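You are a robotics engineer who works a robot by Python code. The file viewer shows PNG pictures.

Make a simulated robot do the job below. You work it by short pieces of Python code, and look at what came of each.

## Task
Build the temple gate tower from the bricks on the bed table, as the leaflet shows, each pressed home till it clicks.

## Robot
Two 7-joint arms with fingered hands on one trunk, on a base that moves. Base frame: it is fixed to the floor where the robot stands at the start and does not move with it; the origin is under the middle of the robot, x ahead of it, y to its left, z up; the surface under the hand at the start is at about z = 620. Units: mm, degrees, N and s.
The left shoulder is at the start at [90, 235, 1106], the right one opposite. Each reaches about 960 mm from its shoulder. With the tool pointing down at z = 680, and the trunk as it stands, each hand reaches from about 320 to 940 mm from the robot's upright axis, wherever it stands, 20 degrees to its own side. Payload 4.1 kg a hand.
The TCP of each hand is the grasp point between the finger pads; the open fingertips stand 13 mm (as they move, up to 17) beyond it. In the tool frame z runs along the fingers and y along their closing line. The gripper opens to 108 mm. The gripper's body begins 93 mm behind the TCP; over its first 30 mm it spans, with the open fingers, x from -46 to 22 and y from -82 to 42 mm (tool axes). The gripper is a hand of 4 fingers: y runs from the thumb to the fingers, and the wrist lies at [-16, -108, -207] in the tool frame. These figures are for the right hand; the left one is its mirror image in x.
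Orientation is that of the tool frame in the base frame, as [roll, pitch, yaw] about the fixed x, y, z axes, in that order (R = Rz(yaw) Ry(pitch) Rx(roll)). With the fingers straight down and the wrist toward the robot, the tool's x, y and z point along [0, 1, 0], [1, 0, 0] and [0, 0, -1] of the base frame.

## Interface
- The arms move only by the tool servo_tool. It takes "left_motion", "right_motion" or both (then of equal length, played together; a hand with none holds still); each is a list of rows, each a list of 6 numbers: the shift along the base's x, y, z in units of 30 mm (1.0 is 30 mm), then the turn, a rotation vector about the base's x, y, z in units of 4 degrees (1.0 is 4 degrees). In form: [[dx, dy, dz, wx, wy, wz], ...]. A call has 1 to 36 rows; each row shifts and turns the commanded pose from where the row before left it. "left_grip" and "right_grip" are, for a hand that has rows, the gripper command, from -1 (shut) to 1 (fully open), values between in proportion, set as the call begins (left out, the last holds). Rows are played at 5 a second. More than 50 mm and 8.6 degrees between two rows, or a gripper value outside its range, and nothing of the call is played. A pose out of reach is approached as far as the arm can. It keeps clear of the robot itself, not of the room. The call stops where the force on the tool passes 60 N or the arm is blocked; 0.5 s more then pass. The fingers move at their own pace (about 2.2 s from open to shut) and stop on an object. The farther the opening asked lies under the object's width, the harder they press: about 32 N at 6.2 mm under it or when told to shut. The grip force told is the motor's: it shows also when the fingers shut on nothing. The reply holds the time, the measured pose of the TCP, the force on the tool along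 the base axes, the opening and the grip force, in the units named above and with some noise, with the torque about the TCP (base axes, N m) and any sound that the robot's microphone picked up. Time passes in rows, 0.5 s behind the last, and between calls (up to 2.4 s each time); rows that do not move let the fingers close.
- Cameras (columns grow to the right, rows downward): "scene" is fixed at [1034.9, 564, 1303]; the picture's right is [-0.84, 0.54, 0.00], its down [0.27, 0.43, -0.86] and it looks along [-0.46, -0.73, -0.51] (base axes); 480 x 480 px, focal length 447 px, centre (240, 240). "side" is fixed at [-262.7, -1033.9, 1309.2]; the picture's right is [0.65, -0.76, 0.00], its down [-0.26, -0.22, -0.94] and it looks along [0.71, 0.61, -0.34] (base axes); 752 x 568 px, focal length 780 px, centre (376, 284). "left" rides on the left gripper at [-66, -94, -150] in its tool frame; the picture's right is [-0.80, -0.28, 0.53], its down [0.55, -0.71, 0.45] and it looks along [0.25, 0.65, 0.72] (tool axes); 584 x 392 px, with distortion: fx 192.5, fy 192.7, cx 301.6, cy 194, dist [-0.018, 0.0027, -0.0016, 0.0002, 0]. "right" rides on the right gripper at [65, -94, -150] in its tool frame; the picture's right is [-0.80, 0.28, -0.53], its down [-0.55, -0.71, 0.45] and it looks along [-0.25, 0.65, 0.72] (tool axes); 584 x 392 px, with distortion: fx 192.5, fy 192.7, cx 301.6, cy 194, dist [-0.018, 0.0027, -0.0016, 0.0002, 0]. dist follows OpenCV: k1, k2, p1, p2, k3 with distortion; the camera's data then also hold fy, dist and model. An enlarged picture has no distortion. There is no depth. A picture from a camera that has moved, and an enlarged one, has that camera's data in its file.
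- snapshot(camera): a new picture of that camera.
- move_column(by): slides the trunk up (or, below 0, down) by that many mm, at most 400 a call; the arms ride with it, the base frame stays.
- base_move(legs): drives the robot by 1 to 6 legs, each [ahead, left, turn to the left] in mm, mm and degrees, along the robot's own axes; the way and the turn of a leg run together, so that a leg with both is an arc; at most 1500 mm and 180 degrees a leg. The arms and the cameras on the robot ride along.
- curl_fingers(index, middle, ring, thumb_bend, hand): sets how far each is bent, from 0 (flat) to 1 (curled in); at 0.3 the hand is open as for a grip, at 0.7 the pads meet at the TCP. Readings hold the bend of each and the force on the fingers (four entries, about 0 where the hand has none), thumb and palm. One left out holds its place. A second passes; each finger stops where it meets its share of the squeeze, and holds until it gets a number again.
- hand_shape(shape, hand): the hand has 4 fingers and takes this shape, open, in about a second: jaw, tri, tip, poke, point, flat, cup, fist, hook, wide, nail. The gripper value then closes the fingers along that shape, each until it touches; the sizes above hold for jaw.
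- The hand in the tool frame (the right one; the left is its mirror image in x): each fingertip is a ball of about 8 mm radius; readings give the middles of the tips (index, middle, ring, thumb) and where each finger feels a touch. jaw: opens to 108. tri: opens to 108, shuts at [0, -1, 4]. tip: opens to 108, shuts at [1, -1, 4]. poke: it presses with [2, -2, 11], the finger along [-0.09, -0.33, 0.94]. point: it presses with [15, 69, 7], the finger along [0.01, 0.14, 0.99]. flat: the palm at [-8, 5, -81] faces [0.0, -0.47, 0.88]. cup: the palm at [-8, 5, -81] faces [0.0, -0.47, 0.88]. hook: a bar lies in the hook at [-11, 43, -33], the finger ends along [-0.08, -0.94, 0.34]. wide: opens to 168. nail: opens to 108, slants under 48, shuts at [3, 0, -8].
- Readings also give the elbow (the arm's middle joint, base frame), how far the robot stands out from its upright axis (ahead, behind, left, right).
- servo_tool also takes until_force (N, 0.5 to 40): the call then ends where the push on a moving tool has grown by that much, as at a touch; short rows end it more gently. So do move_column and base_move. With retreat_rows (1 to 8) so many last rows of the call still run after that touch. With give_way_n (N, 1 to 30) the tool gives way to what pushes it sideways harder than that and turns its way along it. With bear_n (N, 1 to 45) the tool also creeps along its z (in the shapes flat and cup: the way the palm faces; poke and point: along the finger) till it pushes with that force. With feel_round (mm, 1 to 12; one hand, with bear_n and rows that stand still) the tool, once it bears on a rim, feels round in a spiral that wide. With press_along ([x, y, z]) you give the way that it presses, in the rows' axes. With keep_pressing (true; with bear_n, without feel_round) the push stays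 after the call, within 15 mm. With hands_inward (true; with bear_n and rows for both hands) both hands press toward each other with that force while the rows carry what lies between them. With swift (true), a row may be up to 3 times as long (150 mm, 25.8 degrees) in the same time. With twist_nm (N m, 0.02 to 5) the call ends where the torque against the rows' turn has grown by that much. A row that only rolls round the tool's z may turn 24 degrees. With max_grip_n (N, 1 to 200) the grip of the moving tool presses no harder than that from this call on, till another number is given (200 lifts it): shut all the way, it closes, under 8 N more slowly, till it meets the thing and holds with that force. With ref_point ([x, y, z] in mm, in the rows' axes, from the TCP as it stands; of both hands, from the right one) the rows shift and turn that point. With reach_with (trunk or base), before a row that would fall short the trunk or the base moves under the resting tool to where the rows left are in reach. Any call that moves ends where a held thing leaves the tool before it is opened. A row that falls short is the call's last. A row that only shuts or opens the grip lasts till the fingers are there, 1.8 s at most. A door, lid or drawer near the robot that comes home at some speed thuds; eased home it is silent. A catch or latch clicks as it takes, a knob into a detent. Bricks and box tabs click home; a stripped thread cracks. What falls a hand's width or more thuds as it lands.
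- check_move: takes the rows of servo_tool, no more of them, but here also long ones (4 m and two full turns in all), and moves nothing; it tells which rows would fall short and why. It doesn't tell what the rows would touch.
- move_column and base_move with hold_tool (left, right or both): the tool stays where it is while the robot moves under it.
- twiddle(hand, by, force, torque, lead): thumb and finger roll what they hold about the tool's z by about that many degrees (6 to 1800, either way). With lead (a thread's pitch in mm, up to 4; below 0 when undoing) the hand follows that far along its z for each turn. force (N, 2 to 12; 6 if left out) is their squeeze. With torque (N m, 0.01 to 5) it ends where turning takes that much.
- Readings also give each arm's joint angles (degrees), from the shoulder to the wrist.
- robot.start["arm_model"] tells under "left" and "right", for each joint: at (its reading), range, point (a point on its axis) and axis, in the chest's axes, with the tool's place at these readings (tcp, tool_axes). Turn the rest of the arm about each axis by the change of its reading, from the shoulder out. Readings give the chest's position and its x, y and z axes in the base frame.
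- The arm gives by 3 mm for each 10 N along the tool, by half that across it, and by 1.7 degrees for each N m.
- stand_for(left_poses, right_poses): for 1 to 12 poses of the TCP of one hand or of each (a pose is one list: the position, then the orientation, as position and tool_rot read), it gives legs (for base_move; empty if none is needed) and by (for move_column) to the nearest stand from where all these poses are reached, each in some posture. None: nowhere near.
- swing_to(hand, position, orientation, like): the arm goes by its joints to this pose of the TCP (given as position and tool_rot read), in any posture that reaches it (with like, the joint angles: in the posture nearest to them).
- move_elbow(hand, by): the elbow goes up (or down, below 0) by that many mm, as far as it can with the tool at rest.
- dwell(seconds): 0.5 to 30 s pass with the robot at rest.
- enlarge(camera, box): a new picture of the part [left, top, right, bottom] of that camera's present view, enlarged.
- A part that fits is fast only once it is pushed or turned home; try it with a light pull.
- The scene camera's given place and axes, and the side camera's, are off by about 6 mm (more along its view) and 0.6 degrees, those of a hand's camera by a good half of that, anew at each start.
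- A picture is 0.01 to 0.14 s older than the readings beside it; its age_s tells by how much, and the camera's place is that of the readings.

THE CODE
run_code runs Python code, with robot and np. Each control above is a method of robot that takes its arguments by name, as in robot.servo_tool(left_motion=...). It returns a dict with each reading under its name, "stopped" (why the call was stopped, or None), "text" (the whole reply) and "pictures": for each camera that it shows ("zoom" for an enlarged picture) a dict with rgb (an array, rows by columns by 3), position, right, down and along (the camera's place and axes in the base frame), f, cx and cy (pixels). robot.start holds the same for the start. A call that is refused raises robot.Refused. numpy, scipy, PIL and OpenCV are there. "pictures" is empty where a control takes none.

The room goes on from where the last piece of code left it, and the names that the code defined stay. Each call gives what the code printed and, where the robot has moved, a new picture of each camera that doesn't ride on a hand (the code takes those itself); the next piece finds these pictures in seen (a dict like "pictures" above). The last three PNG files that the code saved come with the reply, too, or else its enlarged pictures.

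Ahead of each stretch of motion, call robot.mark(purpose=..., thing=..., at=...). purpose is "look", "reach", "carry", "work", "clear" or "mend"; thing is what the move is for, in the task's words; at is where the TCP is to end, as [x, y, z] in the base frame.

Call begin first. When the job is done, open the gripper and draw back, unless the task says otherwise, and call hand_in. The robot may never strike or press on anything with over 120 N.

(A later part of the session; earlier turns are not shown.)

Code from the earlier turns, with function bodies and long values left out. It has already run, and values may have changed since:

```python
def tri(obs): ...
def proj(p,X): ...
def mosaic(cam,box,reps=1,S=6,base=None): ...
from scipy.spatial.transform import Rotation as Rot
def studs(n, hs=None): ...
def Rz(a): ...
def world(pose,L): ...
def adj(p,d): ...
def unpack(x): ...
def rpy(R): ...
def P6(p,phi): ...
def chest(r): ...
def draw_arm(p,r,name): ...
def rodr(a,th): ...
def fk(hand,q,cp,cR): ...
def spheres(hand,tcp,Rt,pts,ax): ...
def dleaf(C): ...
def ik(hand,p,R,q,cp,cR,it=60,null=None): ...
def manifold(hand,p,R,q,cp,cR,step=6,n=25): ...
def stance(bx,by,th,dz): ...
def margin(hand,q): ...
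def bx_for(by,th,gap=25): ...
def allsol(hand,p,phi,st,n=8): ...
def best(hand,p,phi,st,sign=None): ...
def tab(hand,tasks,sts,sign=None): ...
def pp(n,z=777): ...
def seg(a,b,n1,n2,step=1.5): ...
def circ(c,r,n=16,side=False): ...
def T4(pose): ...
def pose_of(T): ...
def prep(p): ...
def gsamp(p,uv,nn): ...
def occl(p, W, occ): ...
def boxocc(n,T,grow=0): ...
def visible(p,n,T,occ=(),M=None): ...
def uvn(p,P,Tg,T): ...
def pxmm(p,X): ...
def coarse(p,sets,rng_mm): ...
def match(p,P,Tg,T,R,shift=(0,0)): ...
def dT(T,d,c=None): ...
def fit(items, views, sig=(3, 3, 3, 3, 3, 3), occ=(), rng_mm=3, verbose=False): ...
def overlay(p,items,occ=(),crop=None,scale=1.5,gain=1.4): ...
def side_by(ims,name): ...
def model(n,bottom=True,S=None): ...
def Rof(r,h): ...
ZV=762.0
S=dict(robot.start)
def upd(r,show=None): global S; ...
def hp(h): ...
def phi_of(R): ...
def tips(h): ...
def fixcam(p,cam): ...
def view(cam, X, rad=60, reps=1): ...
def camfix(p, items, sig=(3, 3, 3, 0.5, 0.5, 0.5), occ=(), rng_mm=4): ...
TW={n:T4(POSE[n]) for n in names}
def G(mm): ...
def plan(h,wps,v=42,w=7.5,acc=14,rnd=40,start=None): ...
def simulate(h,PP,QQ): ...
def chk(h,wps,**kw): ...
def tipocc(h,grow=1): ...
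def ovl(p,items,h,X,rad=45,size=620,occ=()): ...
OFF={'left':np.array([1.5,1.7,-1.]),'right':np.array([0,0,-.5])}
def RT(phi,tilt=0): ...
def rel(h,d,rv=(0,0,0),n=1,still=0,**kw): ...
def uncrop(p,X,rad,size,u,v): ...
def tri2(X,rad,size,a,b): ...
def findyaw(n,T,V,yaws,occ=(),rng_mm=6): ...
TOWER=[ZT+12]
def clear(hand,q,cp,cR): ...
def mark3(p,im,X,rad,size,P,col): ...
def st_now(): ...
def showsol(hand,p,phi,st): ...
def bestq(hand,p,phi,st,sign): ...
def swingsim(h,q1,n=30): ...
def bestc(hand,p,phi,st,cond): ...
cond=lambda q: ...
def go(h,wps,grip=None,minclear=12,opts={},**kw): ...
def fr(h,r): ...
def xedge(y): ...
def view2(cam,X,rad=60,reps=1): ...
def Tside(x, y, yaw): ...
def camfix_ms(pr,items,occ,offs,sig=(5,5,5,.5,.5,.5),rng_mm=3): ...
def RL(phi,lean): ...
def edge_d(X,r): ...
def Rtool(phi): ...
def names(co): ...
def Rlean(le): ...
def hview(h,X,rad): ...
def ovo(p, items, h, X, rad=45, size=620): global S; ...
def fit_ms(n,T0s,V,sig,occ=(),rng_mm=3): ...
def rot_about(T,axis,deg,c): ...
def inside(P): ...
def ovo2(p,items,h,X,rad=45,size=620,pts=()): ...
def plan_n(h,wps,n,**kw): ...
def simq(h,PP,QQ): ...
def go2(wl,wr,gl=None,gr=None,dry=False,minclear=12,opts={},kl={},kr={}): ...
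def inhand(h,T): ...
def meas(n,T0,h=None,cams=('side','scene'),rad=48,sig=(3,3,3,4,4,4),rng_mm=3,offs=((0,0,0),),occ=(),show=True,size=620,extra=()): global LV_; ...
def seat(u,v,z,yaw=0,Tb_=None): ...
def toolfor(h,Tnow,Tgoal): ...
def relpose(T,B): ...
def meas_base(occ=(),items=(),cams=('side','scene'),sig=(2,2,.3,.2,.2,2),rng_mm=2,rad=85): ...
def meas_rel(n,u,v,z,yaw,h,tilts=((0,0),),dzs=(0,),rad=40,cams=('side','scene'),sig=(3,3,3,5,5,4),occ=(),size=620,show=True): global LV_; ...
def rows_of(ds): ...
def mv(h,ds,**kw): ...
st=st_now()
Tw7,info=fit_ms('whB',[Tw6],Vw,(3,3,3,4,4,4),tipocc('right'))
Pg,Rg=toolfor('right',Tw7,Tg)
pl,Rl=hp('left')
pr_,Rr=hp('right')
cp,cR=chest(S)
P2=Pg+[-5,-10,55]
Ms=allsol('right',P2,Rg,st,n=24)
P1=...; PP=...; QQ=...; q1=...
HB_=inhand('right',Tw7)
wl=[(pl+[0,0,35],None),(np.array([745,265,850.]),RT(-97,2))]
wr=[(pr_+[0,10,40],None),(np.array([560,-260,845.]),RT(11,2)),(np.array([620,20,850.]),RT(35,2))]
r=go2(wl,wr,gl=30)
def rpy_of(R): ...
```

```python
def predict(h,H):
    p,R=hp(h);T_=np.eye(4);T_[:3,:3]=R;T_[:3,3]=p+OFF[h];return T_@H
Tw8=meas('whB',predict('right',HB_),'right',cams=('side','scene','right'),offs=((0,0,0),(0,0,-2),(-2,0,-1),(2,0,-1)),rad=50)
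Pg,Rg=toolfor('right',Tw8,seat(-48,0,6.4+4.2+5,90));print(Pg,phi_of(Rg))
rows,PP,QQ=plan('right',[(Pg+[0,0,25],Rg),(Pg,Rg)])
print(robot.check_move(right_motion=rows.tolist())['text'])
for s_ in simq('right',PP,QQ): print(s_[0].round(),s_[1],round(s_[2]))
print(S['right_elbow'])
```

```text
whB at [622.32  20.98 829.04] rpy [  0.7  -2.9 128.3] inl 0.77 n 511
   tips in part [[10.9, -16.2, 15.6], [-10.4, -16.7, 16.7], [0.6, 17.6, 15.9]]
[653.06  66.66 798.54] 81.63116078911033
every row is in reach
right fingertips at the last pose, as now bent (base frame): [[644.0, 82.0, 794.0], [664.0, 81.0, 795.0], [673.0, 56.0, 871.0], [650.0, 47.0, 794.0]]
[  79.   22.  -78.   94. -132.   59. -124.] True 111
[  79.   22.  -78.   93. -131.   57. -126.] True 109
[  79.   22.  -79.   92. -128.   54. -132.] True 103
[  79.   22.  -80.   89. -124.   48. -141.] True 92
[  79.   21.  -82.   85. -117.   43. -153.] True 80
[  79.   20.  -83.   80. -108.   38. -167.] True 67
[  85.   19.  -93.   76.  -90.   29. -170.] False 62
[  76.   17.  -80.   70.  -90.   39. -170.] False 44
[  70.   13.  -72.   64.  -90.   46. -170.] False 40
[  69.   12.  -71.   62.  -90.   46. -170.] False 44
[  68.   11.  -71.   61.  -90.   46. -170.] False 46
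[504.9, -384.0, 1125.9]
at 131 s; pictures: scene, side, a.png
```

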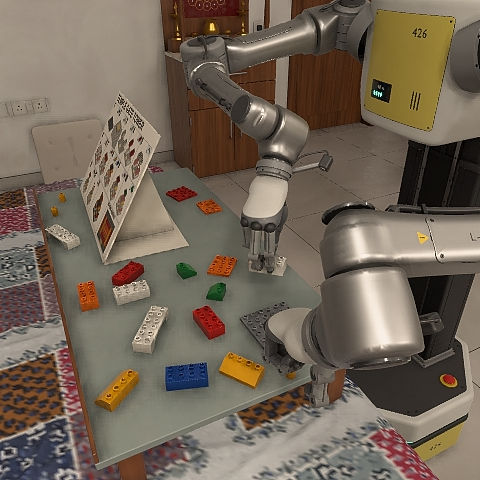

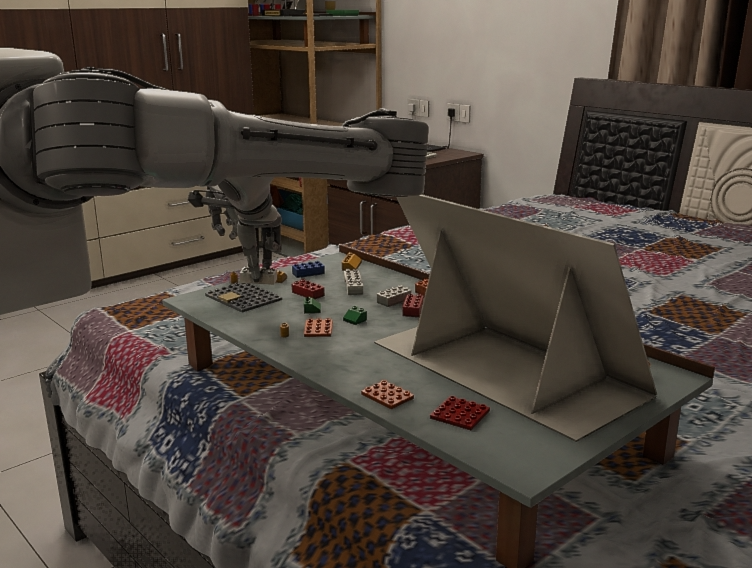

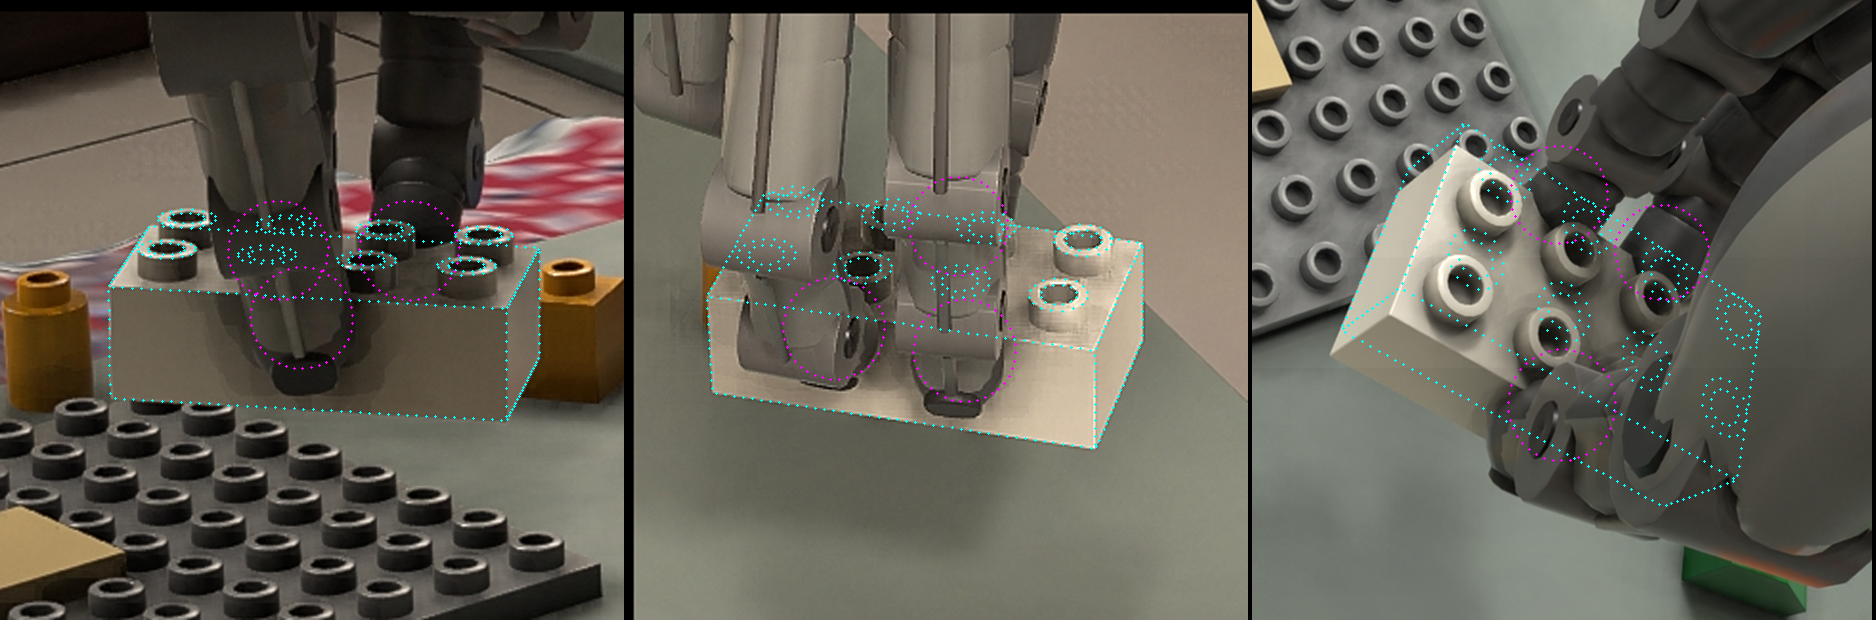

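```python
cp,cR=chest(S);p0,R0=hp('right')
M=manifold('right',p0,R0,np.array(S['right_joint angles']),cp,cR,step=4,n=40)
rows,PP,QQ=plan('right',[(Pg+[0,0,25],Rg),(Pg,Rg)],v=20,w=3.5)
for q in M[::2]:
    e=fk('right',q,cp,cR)[2][3];qq=q.copy();oks=[];mg=[]
    for p_,R_ in zip(PP,QQ):
        qq,ok=ik('right',p_,R_,qq,cp,cR);oks.append(ok);mg.append(margin('right',qq))
    print(q.round(),e.round(),'->',qq.round(),all(oks),round(min(mg)))
```

```text
[  39.    0.  -32.   98. -161.   87. -170.] [ 378. -306.  890.] -> [  68.   11.  -71.   61.  -90.   46. -170.] False 2
[  44.    5.  -37.   97. -156.   85. -163.] [ 401. -331.  911.] -> [  68.   11.  -71.   61.  -90.   46. -170.] False 2
[  48.    9.  -43.   97. -151.   82. -156.] [ 423. -351.  937.] -> [  68.   11.  -71.   61.  -90.   46. -170.] False 2
[  53.   13.  -49.   96. -147.   78. -150.] [ 443. -368.  966.] -> [  68.   11.  -71.   61.  -90.   46. -170.] False 2
[  58.   16.  -55.   96. -143.   75. -144.] [ 461. -380.  998.] -> [  68.   11.  -71.   61.  -90.   46. -170.] False 2
[  64.   18.  -61.   95. -139.   70. -138.] [ 478. -387. 1033.] -> [  68.   11.  -71.   61.  -90.   46. -170.] False 2
[  70.   20.  -68.   95. -136.   66. -132.] [ 492. -389. 1069.] -> [  68.   11.  -71.   61.  -90.   46. -170.] False 2
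[  76.   21.  -75.   94. -133.   61. -127.] [ 503. -386. 1106.] -> [  68.   11.  -71.   61.  -90.   46. -170.] False 2
[  82.   22.  -81.   94. -131.   57. -121.] [ 511. -378. 1144.] -> [  68.   11.  -71.   61.  -90.   46. -170.] False 2
[  88.   22.  -88.   94. -128.   52. -116.] [ 515. -366. 1180.] -> [  68.   11.  -71.   61.  -90.   46. -170.] False 2
[  94.   21.  -95.   93. -127.   47. -110.] [ 517. -349. 1215.] -> [  68.   11.  -71.   61.  -90.   46. -170.] False 2
[  99.   19. -102.   93. -125.   42. -104.] [ 516. -328. 1248.] -> [  68.   11.  -71.   61.  -90.   46. -170.] False 2
[ 105.   17. -108.   93. -125.   37.  -97.] [ 511. -303. 1278.] -> [ 116.   -8. -145.   65. -118.  -27. -110.] True 2
[ 110.   14. -114.   93. -125.   32.  -90.] [ 503. -275. 1303.] -> [ 114.   -5. -138.   66. -130.  -22. -104.] True 9
[ 115.   11. -119.   93. -127.   28.  -82.] [ 492. -247. 1324.] -> [ 112.   -2. -132.   68. -143.  -18.  -97.] True 15
[ 119.    8. -123.   93. -130.   24.  -73.] [ 481. -220. 1339.] -> [ 111.    0. -128.   70. -154.  -15.  -89.] True 10
[ 123.    5. -126.   94. -134.   22.  -64.] [ 469. -195. 1350.] -> [ 110.    1. -126.   72. -162.  -13.  -83.] True 2
[ 126.    2. -129.   94. -139.   20.  -54.] [ 457. -173. 1357.] -> [ 110.    1. -126.   72. -162.  -13.  -83.] True 2
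[ 128.   -1. -131.   95. -145.   20.  -45.] [ 446. -154. 1361.] -> [ 110.    1. -126.   72. -162.  -13.  -83.] True 2
[ 130.   -3. -133.   96. -151.   19.  -35.] [ 436. -137. 1363.] -> [ 110.    1. -126.   72. -162.  -13.  -83.] True 2
[ 132.   -5. -134.   97. -157.   20.  -26.] [ 426. -121. 1364.] -> [ 110.    1. -126.   72. -162.  -13.  -83.] True 2
at 131 s; pictures: none, as the robot has not moved
```

```python
r=upd(robot.move_elbow(hand='right',by=195),'right');fr('right',r);print(S['right_joint angles'],S['right_elbow'])
rows,PP,QQ=plan('right',[(Pg+[0,0,25],Rg),(Pg,Rg)],v=30,w=6)
for s_ in simq('right',PP,QQ): print(s_[0].round(),s_[1],round(s_[2]))
print(robot.check_move(right_motion=rows.tolist())['text'])
```

```text
t 132.1 right p [622.4, 20.3, 849.7] rot [177.8, -0.1, 124.8] F [0.7, 0.0, -0.1] gap 12.9 gf 19.7 | stop: None | 
   tips [[11.3, 13.6, 4.9], [-9.9, 15.4, 5.0], [-26.8, -3.3, -71.0], [-1.0, -19.5, 3.5]] ff [11.3, 10.2, 0.0, 0.1, 21.5, 0.0] touch [[10.5, 12.7, 4.7], [-10.2, 13.6, 4.4], None, [-0.5, -17.8, 3.8]] M [0.01, 0.01, -0.02] bend [0.64, 0.64, 1.0, 0.63]
[112.6, 13.4, -115.3, 94.1, -126.6, 30.8, -85.4] [500.3, -269.6, 1313.2]
[ 112.   13. -116.   93. -126.   30.  -86.] True 178
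[ 112.   13. -116.   92. -126.   28.  -87.] True 177
[ 113.   12. -118.   91. -126.   23.  -91.] True 174
[ 114.   11. -120.   88. -125.   17.  -95.] True 168
[ 115.    9. -124.   86. -124.   10.  -98.] True 161
[ 116.    6. -127.   83. -124.    3.  -99.] True 154
[ 117.    4. -130.   80. -126.   -4. -100.] True 148
[ 118.    2. -132.   77. -128.   -9. -100.] True 143
[ 117.   -0. -134.   73. -131.  -15. -100.] True 140
[ 116.   -2. -135.   70. -135.  -20. -100.] True 139
[ 114.   -3. -135.   68. -135.  -20. -101.] True 134
[ 113.   -3. -136.   67. -136.  -20. -101.] True 126
every row is in reach
right fingertips at the last pose, as now bent (base frame): [[644.0, 83.0, 795.0], [664.0, 82.0, 796.0], [674.0, 57.0, 871.0], [650.0, 48.0, 794.0]]
at 132 s; pictures: scene, side
```

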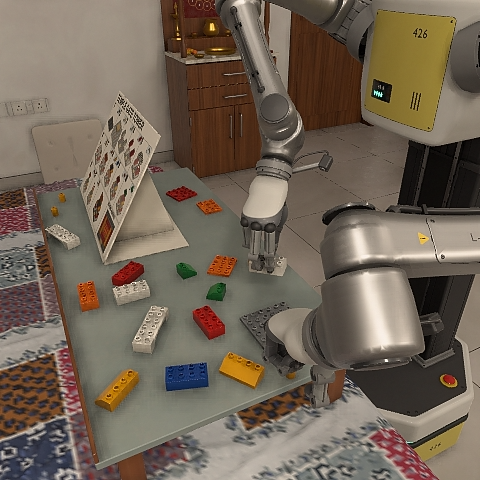

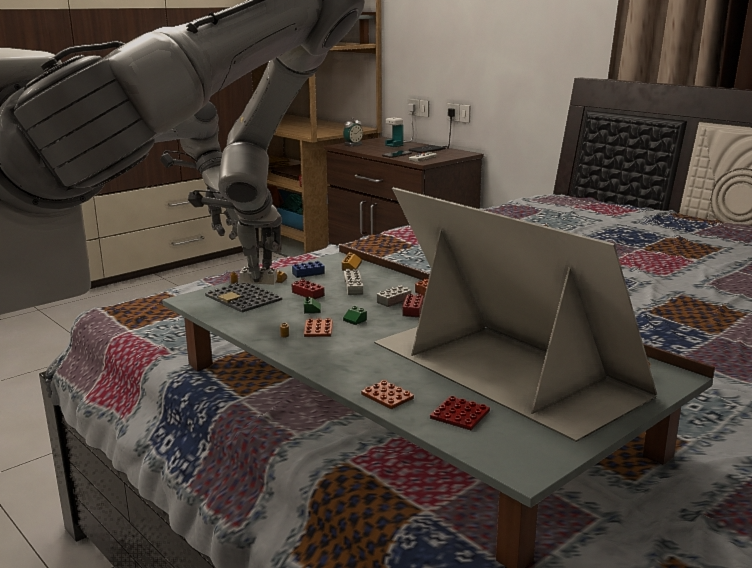

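```python
CAMP={'scene':np.array([1034.9,564,1303.]),'side':np.array([-262.7,-1033.9,1309.2])}
def sight(h,q,X,cam='scene',skip_hand=False):
    cp,cR=chest(S);C,r=spheres(h,*fk(h,q,cp,cR));a=CAMP[cam];o=[]
    if skip_hand: C,r=C[:22],r[:22]
    for x in np.atleast_2d(X):
        d=x-a;t=np.clip((C-a)@d/(d@d),0,1);o.append((np.linalg.norm(C-a-t[:,None]*d,axis=1)-r).min())
    return round(min(o))
Xs=np.array([seat(u,v,z)[:3,3] for u in(-64,-32) for v in(-32,32) for z in(6,35)])
for P_ in[(745,265,841),(820,200,850),(860,120,850),(860,60,850),(850,0,850),(760,330,850),(640,330,850)]:
    rows,PP,QQ=plan('left',[(np.array(P_,float),None)]);s_=simq('left',PP,QQ)[-1]
    print(P_,s_[0].round(),s_[1],round(s_[2]),'sight',sight('left',s_[0],Xs))
```

```text
(745, 265, 841) [ 43.  60. -32.  75. 108. -86. -76.] True 204 sight -13
(820, 200, 850) [ 56.  48. -37.  56. 102. -88. -79.] True 189 sight -41
(860, 120, 850) [ 66.  36. -39.  39.  99. -87. -82.] True 178 sight -4
(860, 60, 850) [ 66.  33. -41.  43.  98. -84. -76.] True 178 sight 39
(850, 0, 850) [ 65.  31. -42.  50.  96. -80. -68.] True 178 sight 82
(760, 330, 850) [ 47.  60. -32.  61. 108. -93. -86.] True 250 sight 29
(640, 330, 850) [ 25.  76. -25.  93. 116. -80. -77.] True 241 sight 90
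at 132 s; pictures: none, as the robot has not moved
```

```python
wl=[(np.array([835,200,850.]),None),(np.array([860,45,845.]),None)]
wr=[(Pg+[0,0,25],Rg),(Pg,Rg)]
r=go2(wl,wr,kr=dict(v=30,w=6));fr('right',r)
Tw8=meas_rel('whB',-48,0,6.4,90,'right',tilts=((0,0),),dzs=(7,9,11),rad=50,cams=('side','scene','right'))
print(((tips('right')+OFF['right']-Tw8[:3,3])@Tw8[:3,:3]).round(1))
```

```text
11 rows [('left', 173, True, 26, [66.0, 32.0, -41.0, 43.0, 97.0, -83.0, -75.0]), ('right', 126, True, 11, [113.0, -3.0, -136.0, 67.0, -136.0, -20.0, -101.0])] other 103
t 134.8 left p [861.9, 46.1, 845.7] rot [177.9, 0.3, -7.1] F [0.7, 0.5, 0.4] gap 29.9 gf 0.2 | stop: None | left joints allow a turn about the tool's z of: [0.0, -90.0] right joints allow a turn about the tool's z of: [140.0, -60.0]
t 134.8 right p [652.7, 66.7, 798.9] rot [177.1, 3.3, 171.3] F [0.1, 0.3, -0.4] gap 12.9 gf 20.3 | stop: None | left joints allow a turn about the tool's z of: [0.0, -90.0] right joints allow a turn about the tool's z of: [140.0, -60.0]
   err [-1.9 -1.1 -0.7] [ 0.4 -0.  -0.4] [65.5, 32.7, -40.4, 45.4, 97.0, -83.0, -73.9] [112.8, -1.0, -131.2, 70.2, -143.5, -15.7, -96.4]
   tips [[11.3, 13.6, 4.9], [-9.9, 15.4, 5.0], [-26.8, -3.3, -71.0], [-1.0, -19.5, 3.5]] ff [11.4, 10.2, 0.1, 0.0, 21.4, 0.1] touch [[9.4, 13.5, 4.6], [-10.1, 13.8, 5.4], None, [-0.9, -17.3, 4.0]] M [0.0, 0.03, 0.02] bend [0.64, 0.64, 1.0, 0.63]
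   whB off seat (u,v,z,rx,ry,rz) [ 0.81 -0.46  9.05 -0.46  0.22 -0.2 ] inl 0.74 n 475
[[ 11.5 -15.3  16.2]
 [ -9.7 -15.8  17.2]
 [-21.6   7.7  92.8]
 [  1.2  18.5  16.4]]
at 135 s; pictures: scene, side, a.png
```

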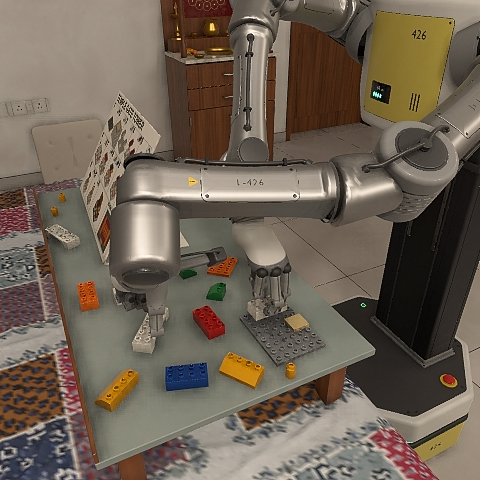

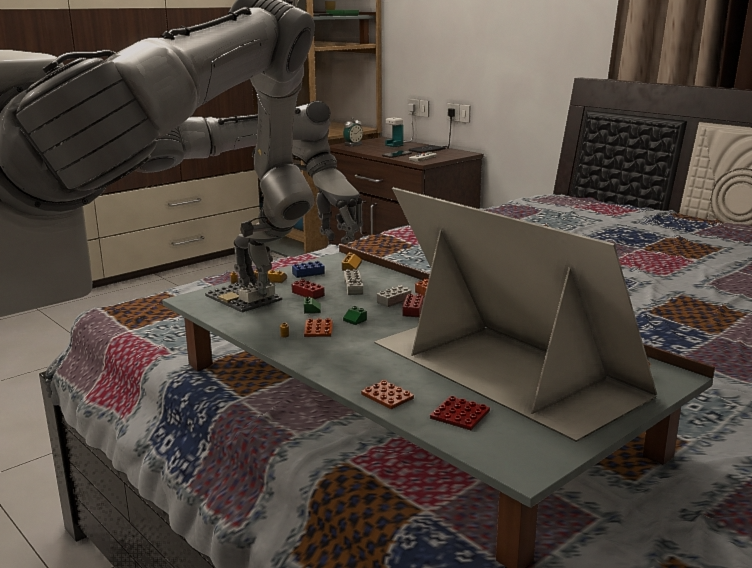

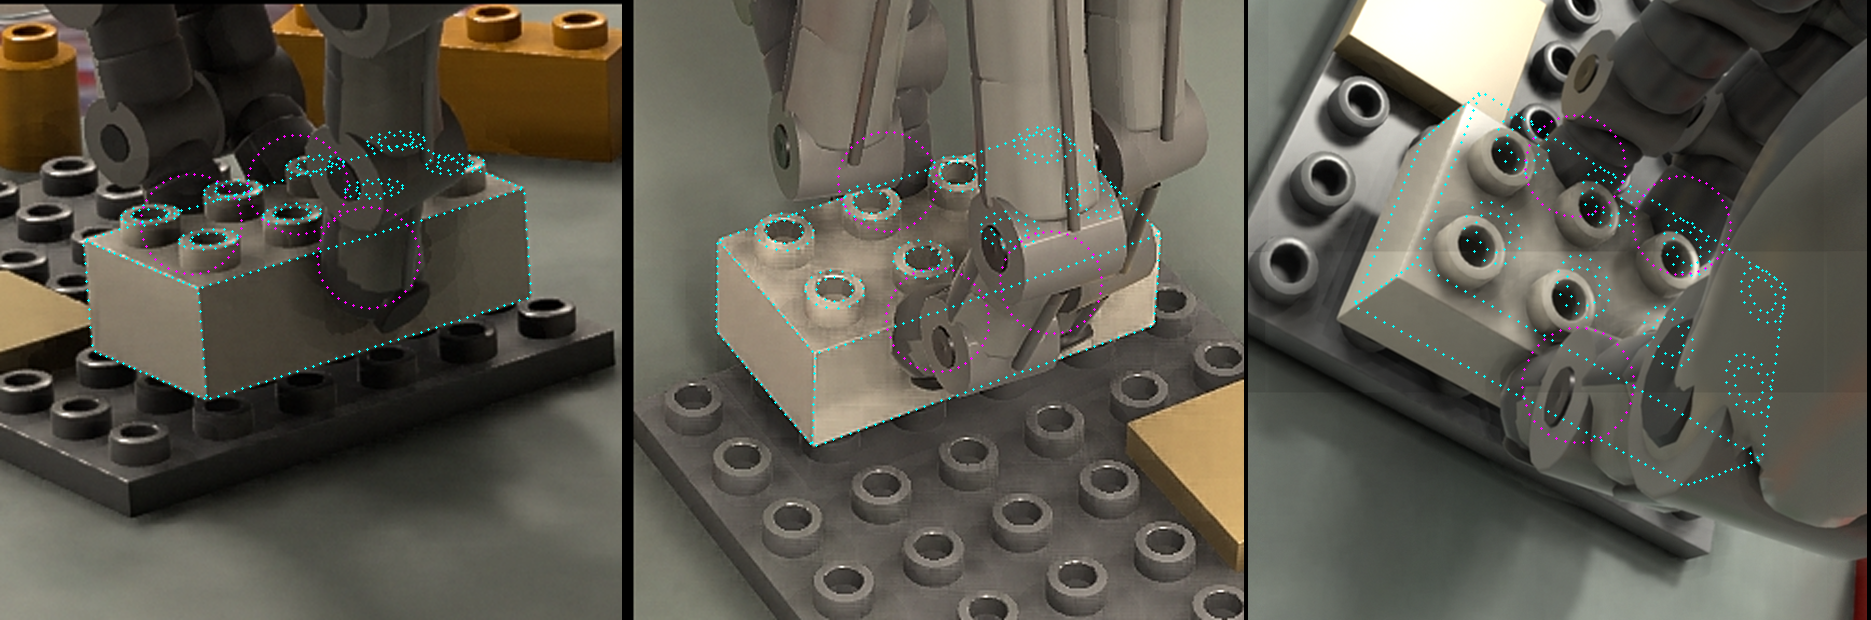

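```python
B,Vb=meas_base(occ=tipocc('right')+[boxocc('whB',Tw8,1)],items=[('tile',TW['tile'])]);TW['base']=B;Rb=B[:3,:3];TW['tile']=seat(0,32,6.4)
def heard(r): return [l for l in r['text'].split('\n') if l.startswith('heard')]
def corr(h,Tnow,Tgoal):
    Pg,Rg=toolfor(h,Tnow,Tgoal);p,R=hp(h);return np.r_[Pg-p,np.degrees(Rot.from_matrix(Rg@R.T).as_rotvec())]
c_=corr('right',Tw8,seat(-48,0,6.4+5.5,90));print(c_.round(2))
robot.mark(purpose='work',thing='white 2x4 brick',at=[float(a) for a in hp('right')[0]+c_[:3]-[0,0,5.5]])
r=mv('right',[c_,(0,0,-2),(0,0,-3),(0,0,-4),(0,0,-4),(0,0,-2)],until_force=25);fr('right',r);print(heard(r))
Tw8=meas_rel('whB',-48,0,6.4,90,'right',tilts=((0,0),),dzs=(0,2,3.5),rad=50,cams=('side','scene'))
print(((tips('right')+OFF['right']-Tw8[:3,3])@Tw8[:3,:3]).round(1))
```

```text
base [659.41 114.   761.98  84.92] d [-0.01  0.    0.02  0.04  0.06 -0.01] inl 0.79 n 2374
[-0.35 -0.89 -3.55  0.3   0.5   0.19]
t 136.5 right p [652.4, 65.5, 788.2] rot [176.7, 2.9, 171.7] F [-2.3, -1.0, 16.5] gap 13.2 gf 19.7 | stop: None | right joints allow a turn about the tool's z of: [150.0, -50.0] heard: click
   tips [[11.3, 13.6, 4.9], [-9.6, 16.2, 4.2], [-26.8, -3.3, -71.0], [-1.0, -19.5, 3.5]] ff [13.1, 11.5, 0.0, 0.0, 24.1, 0.0] touch [[10.7, 13.2, 5.6], [-11.4, 14.6, 8.9], None, [-1.7, -18.6, 4.3]] M [0.01, 0.01, 0.03] bend [0.64, 0.64, 1.0, 0.62]
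['heard: click']
   whB off seat (u,v,z,rx,ry,rz) [-0.2   0.08  0.05  0.04  0.28  0.26] inl 0.71 n 446
[[ 11.4 -15.2  14.6]
 [ -9.6 -16.4  16.5]
 [-21.5   8.5  91.1]
 [  1.1  18.7  14.6]]
at 137 s; pictures: scene, side, a.png
```

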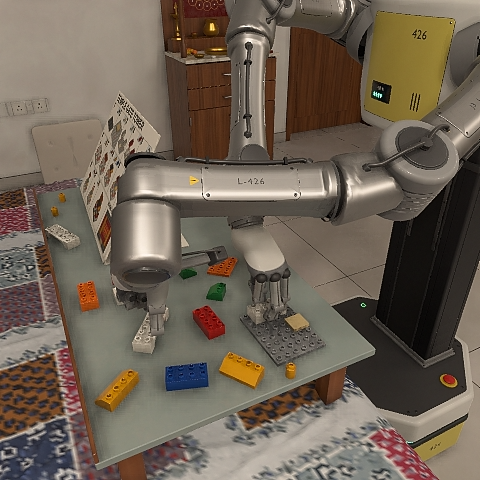

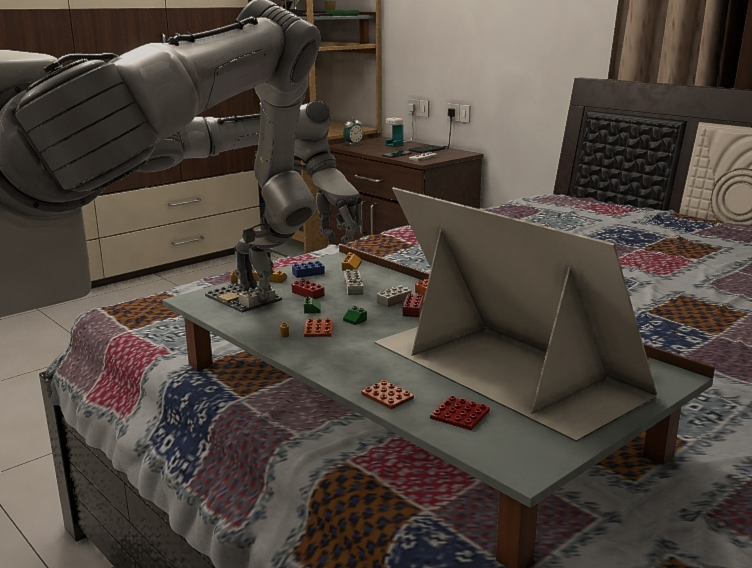

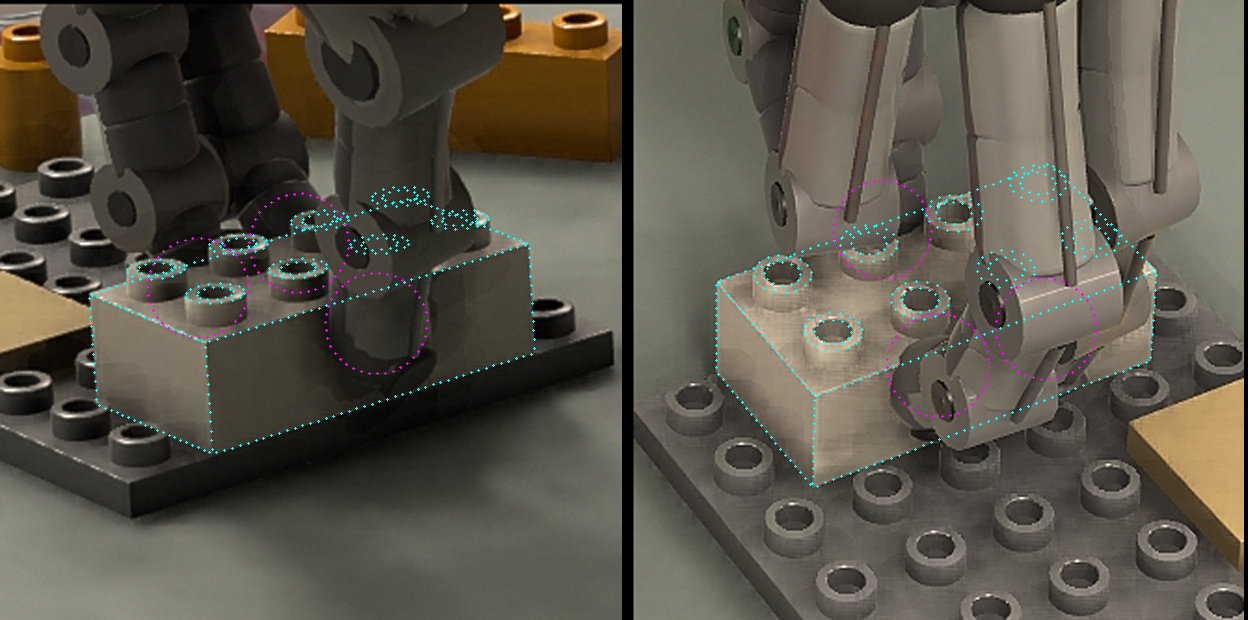

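```python
TW['whB']=seat(-48,0,6.4,90);TOWER[0]=ZV+30
robot.mark(purpose='clear',thing='white 2x4 brick',at=[560,-300,880])
r=mv('right',[(0,0,3),(0,0,1),(0,0,0)],right_grip=G(48));fr('right',r)
r=upd(robot.hand_shape(shape='tri',hand='left'),'left')
def grasp_pose(h,T,phi,zb,tilt=1.5,xoff=0,yoff=0):
    R=RT(phi,tilt);return T[:3,3]+[0,0,zb]-R@np.array([xoff,yoff,3.8])-OFF[h],R
Pg,Rg=grasp_pose('left',TW['whA'],pose_of(TW['whA'])[3]-180,14.5,1.2,xoff=2);print(Pg,phi_of(Rg))
pl,Rl=hp('left');pr_,Rr=hp('right')
wl=[(np.array([835,-60,845.]),RT(-30,1.2)),(Pg+[0,0,38],Rg),(Pg+[0,0,22],Rg),(Pg,Rg)]
wr=[(pr_+[0,0,40],None),(np.array([615,10,860.]),RT(35,2)),(np.array([545,-320,885.]),RT(5,2))]
go2(wl,wr,dry=True)
Tw8=meas_rel('whB',-48,0,6.4,90,'right',rad=50)
```

```text
t 137.6 right p [651.6, 67.0, 786.8] rot [176.9, 2.7, 171.8] F [0.3, -0.7, 4.9] gap 34.5 gf 0.0 | stop: None | right joints allow a turn about the tool's z of: [150.0, -50.0]
   tips [[10.0, 24.2, 4.2], [-10.0, 26.8, 4.3], [-27.2, -6.3, -66.2], [-1.4, -28.1, 2.5]] ff [5.7, 0.2, 0.1, 0.0, 0.1, 0.0] touch [[11.4, 23.4, 12.2], None, None, None] M [0.15, 0.05, 0.05] bend [0.58, 0.56, 0.99, 0.56]
t 138.6 left p [861.8, 46.5, 844.5] rot [177.9, 0.2, -7.2] F [0.2, 0.2, 0.6] gap 104.5 gf 0.0 | stop: None | 
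[ 836.51 -128.68  780.92] -6.977587617633105
18 rows [('left', 38, True, 32, [52.0, 18.0, -54.0, 74.0, 19.0, -71.0, 60.0]), ('right', 100, True, 12, [113.0, 57.0, -129.0, 132.0, -147.0, 48.0, -64.0])] other 57
every row is in reach
left fingertips at the last pose, as now bent (base frame): [[892.0, -146.0, 779.0], [894.0, -127.0, 778.0], [830.0, -102.0, 842.0], [776.0, -116.0, 779.0]]
right fingertips at the last pose, as now bent (base frame): [[576.0, -308.0, 883.0], [577.0, -327.0, 883.0], [537.0, -34
   whB off seat (u,v,z,rx,ry,rz) [ 6.19 -0.63  0.09 -0.17  0.19 -0.99] inl 0.67 n 477
at 139 s; pictures: scene, side, a.png
```

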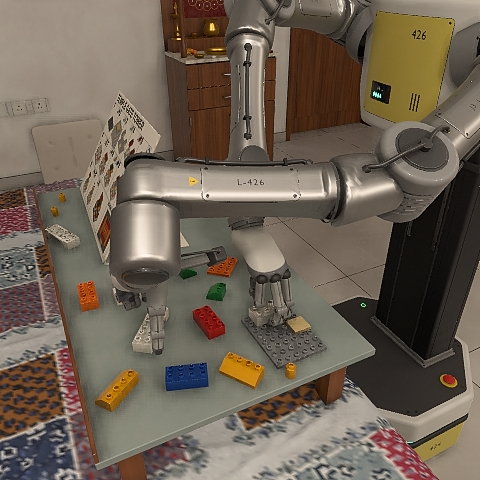

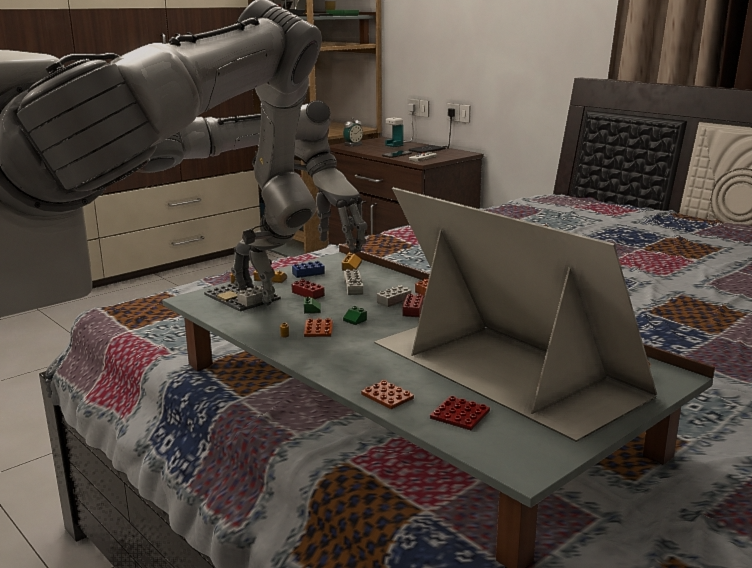

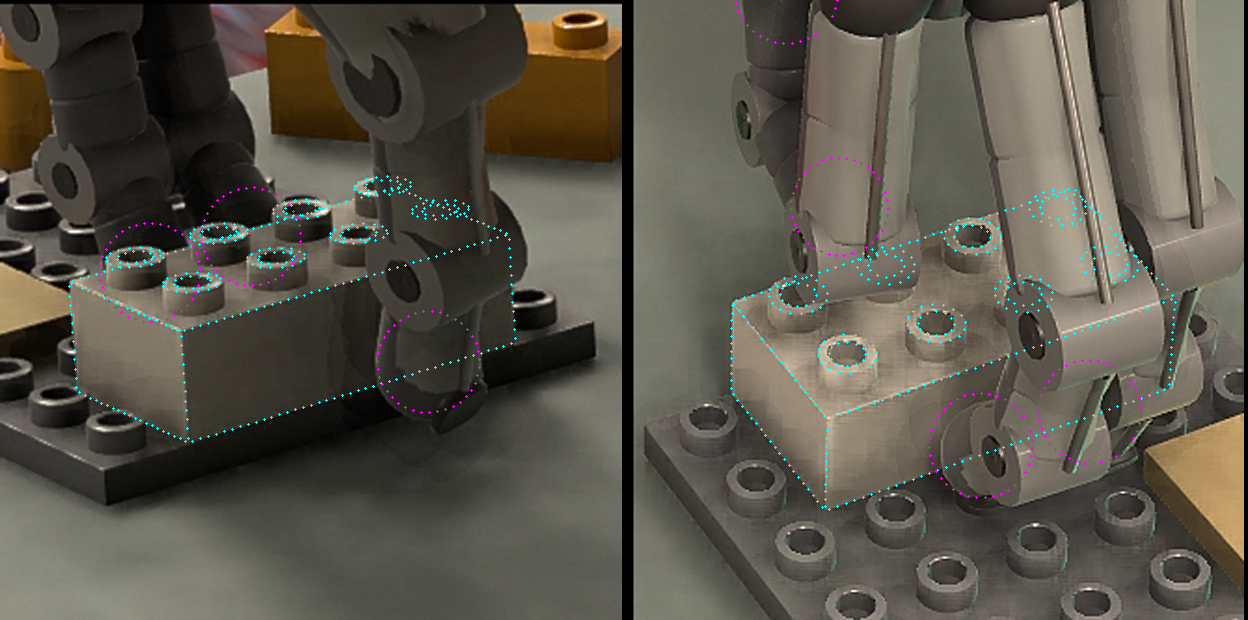

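```python
robot.mark(purpose='reach',thing='white 2x4 brick',at=[float(a) for a in Pg])
r=go2(wl,wr,gl=78);fr('left',r)
def tipsin(h,T): print('   tips in part',((tips(h)+OFF[h]-T[:3,3])@T[:3,:3])[[0,1,3]].round(1).tolist())
tipsin('left',TW['whA'])
def rebase(items=('tile','whB'),occ=(),guess=(0,0,0),rng_mm=3,rad=85,sig=(3,3,.3,.2,.2,2)):
    B0=TW['base'];D=np.eye(4);D[:3,3]=guess;X=B0[:3,3]+guess+[0,0,10];Vs=[view2(c_,X,rad) for c_ in('side','scene')]
    Ts,d,info=fit([('base',D@B0)]+[(n,D@TW[n]) for n in items],Vs,sig=sig,occ=occ,rng_mm=rng_mm)
    for n,T_ in zip(('base',)+tuple(items),Ts): TW[n]=T_
    global Rb;Rb=TW['base'][:3,:3]
    print('   base',pose_of(Ts[0]),'d',d.round(2),'inl %.2f n %d'%(info['inl'],info['n']));return Vs
Vs=rebase(guess=Rb@[6.3,0,0])
X=TW['whA'][:3,3]+[0,0,10]
V=[view2('side',X,60),view2('scene',X,60),hview('left',X,60)]
side_by([ovo(p,[('whA',TW['whA'])],'left',X,60,620) for p in V],'a.png')
```

```text
18 rows [('left', 38, True, 32, [52.0, 18.0, -54.0, 74.0, 19.0, -71.0, 60.0]), ('right', 100, True, 12, [113.0, 57.0, -129.0, 132.0, -147.0, 48.0, -64.0])] other 57
t 143.5 left p [835.3, -131.2, 781.3] rot [179.1, 0.0, 83.2] F [-0.5, -0.3, 0.4] gap 75.5 gf 0.1 | stop: None | left joints allow a turn about the tool's z of: [90.0, -70.0] right joints allow a turn about the tool's z of: [310.0, -100.0]
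t 143.5 right p [543.8, -318.9, 887.5] rot [178.0, -0.3, 95.2] F [-0.6, 0.8, 0.3] gap 48.3 gf 0.1 | stop: None | left joints allow a turn about the tool's z of: [90.0, -70.0] right joints allow a turn about the tool's z of: [310.0, -100.0]
   err [ 1.2  2.5 -0.4] [ 1.2 -1.1 -2.5] [50.7, 17.1, -52.5, 75.1, 17.7, -71.9, 59.7] [106.4, 61.7, -120.5, 132.8, -143.8, 51.0, -73.4]
   tips [[-8.7, 46.7, 3.8], [10.0, 46.8, 4.2], [26.7, -7.8, -59.3], [5.1, -45.8, 1.7]] ff [0.0, 0.0, 0.1, 0.0, 0.0, 0.1] touch None M [0.02, 0.0, -0.04] bend [0.41, 0.41, 0.95, 0.43]
   tips in part [[-45.8, 13.2, 15.6], [-45.9, -5.5, 15.2], [46.8, -0.3, 16.3]]
   base [661.22 120.04 762.04  84.04] d [ 1.25 -0.24  0.05 -0.05 -0.02 -0.88] inl 0.77 n 3456
at 144 s; pictures: scene, side, a.png
```

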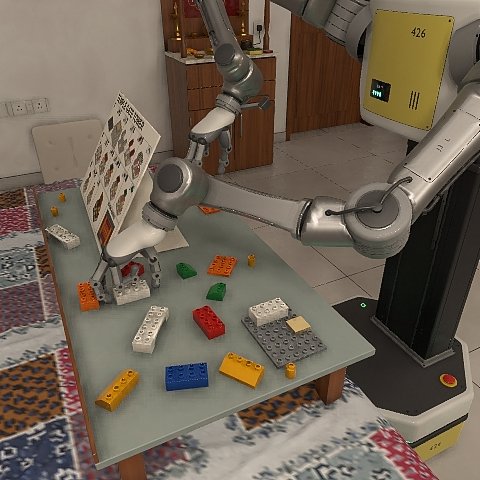

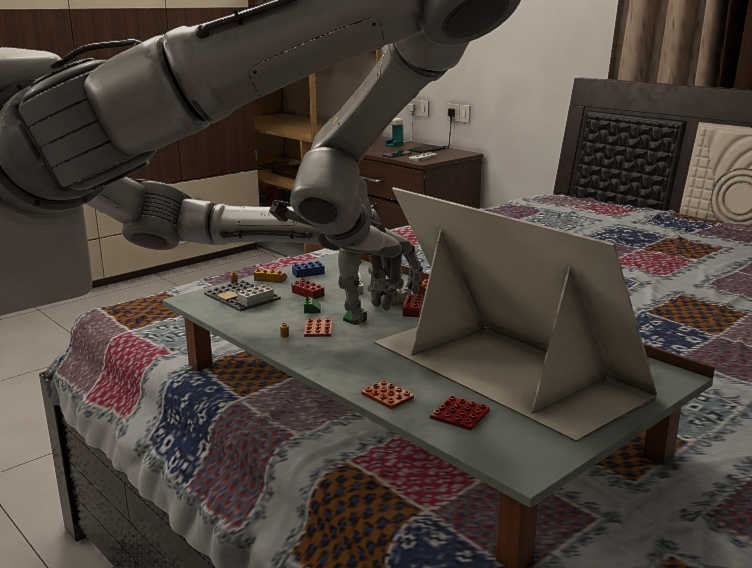

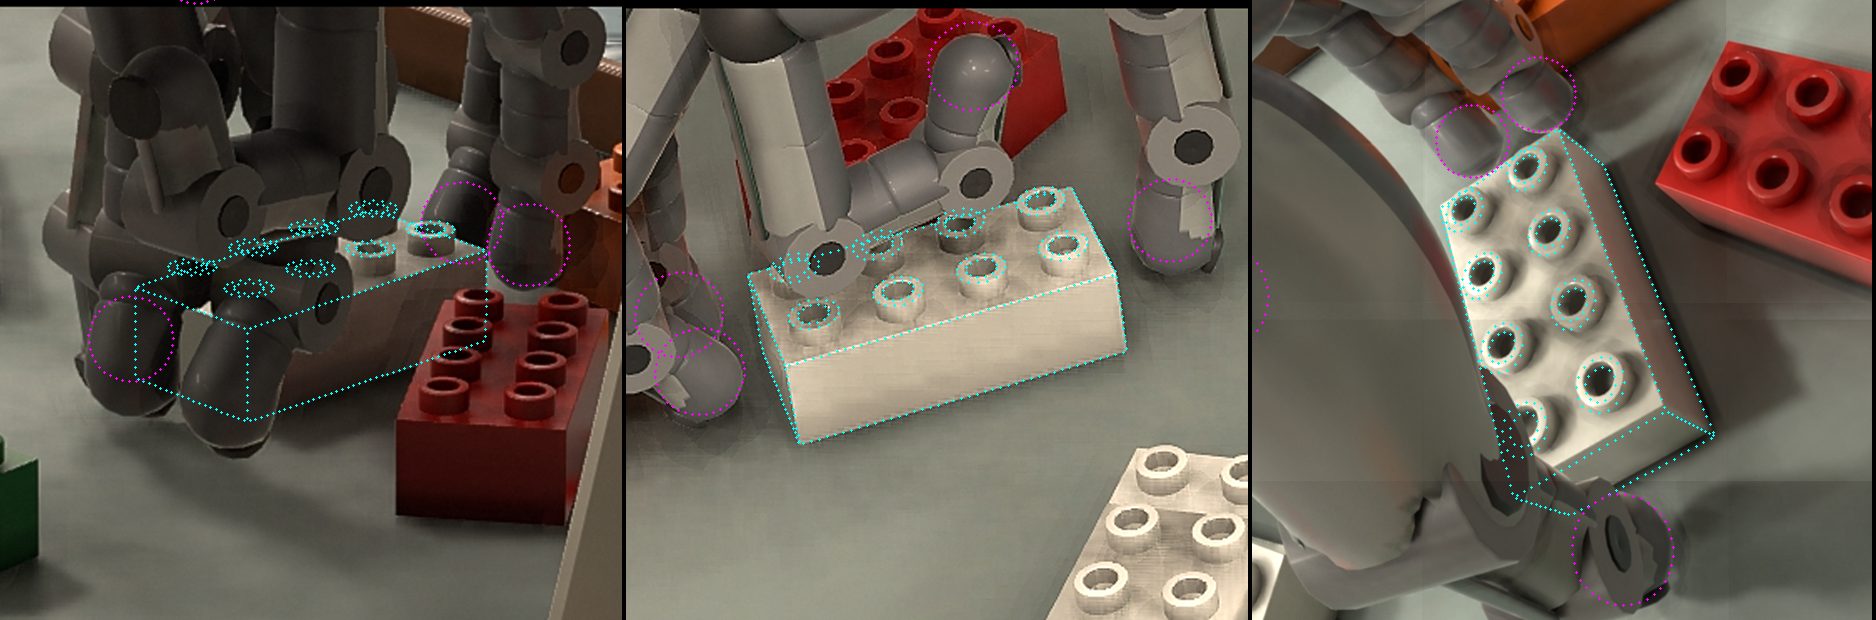

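```python
r=mv('left',[(0.3,3,-1.2)])
r=mv('left',[(0,0,0)],left_grip=-1,max_grip_n=22);fr('left',r)
Ta=meas('whA',TW['whA'],'left',offs=((0,0,0),(-3,0,0),(-6,0,0)),cams=('side','scene','left'))
```

```text
t 144.1 left p [834.9, -126.1, 779.7] rot [179.1, 0.0, 83.2] F [-0.1, -0.3, -0.9] gap 75.5 gf 0.1 | stop: None | left joints allow a turn about the tool's z of: [90.0, -70.0]
t 145.8 left p [834.9, -126.2, 779.9] rot [179.1, 0.0, 83.2] F [0.4, 0.1, 0.0] gap 55.0 gf 21.6 | stop: None | left joints allow a turn about the tool's z of: [90.0, -70.0]
   tips [[-10.2, 36.6, 4.1], [8.8, 37.9, 4.3], [26.8, -7.2, -65.8], [3.3, -35.1, 3.4]] ff [10.1, 10.8, 0.0, 0.0, 20.7, 0.1] touch [[-9.7, 32.5, 4.5], [8.9, 32.3, 3.9], None, [2.8, -31.5, 3.0]] M [0.03, -0.01, 0.02] bend [0.48, 0.48, 0.99, 0.52]
   whA at [ 838.52 -126.57  762.09] rpy [  0.8   0.2 172.4] inl 0.50 n 539
   tips in part [[-34.6, 8.5, 13.4], [-35.7, -10.5, 13.5], [37.3, -4.0, 13.5]]
at 146 s; pictures: scene, side, a.png
```

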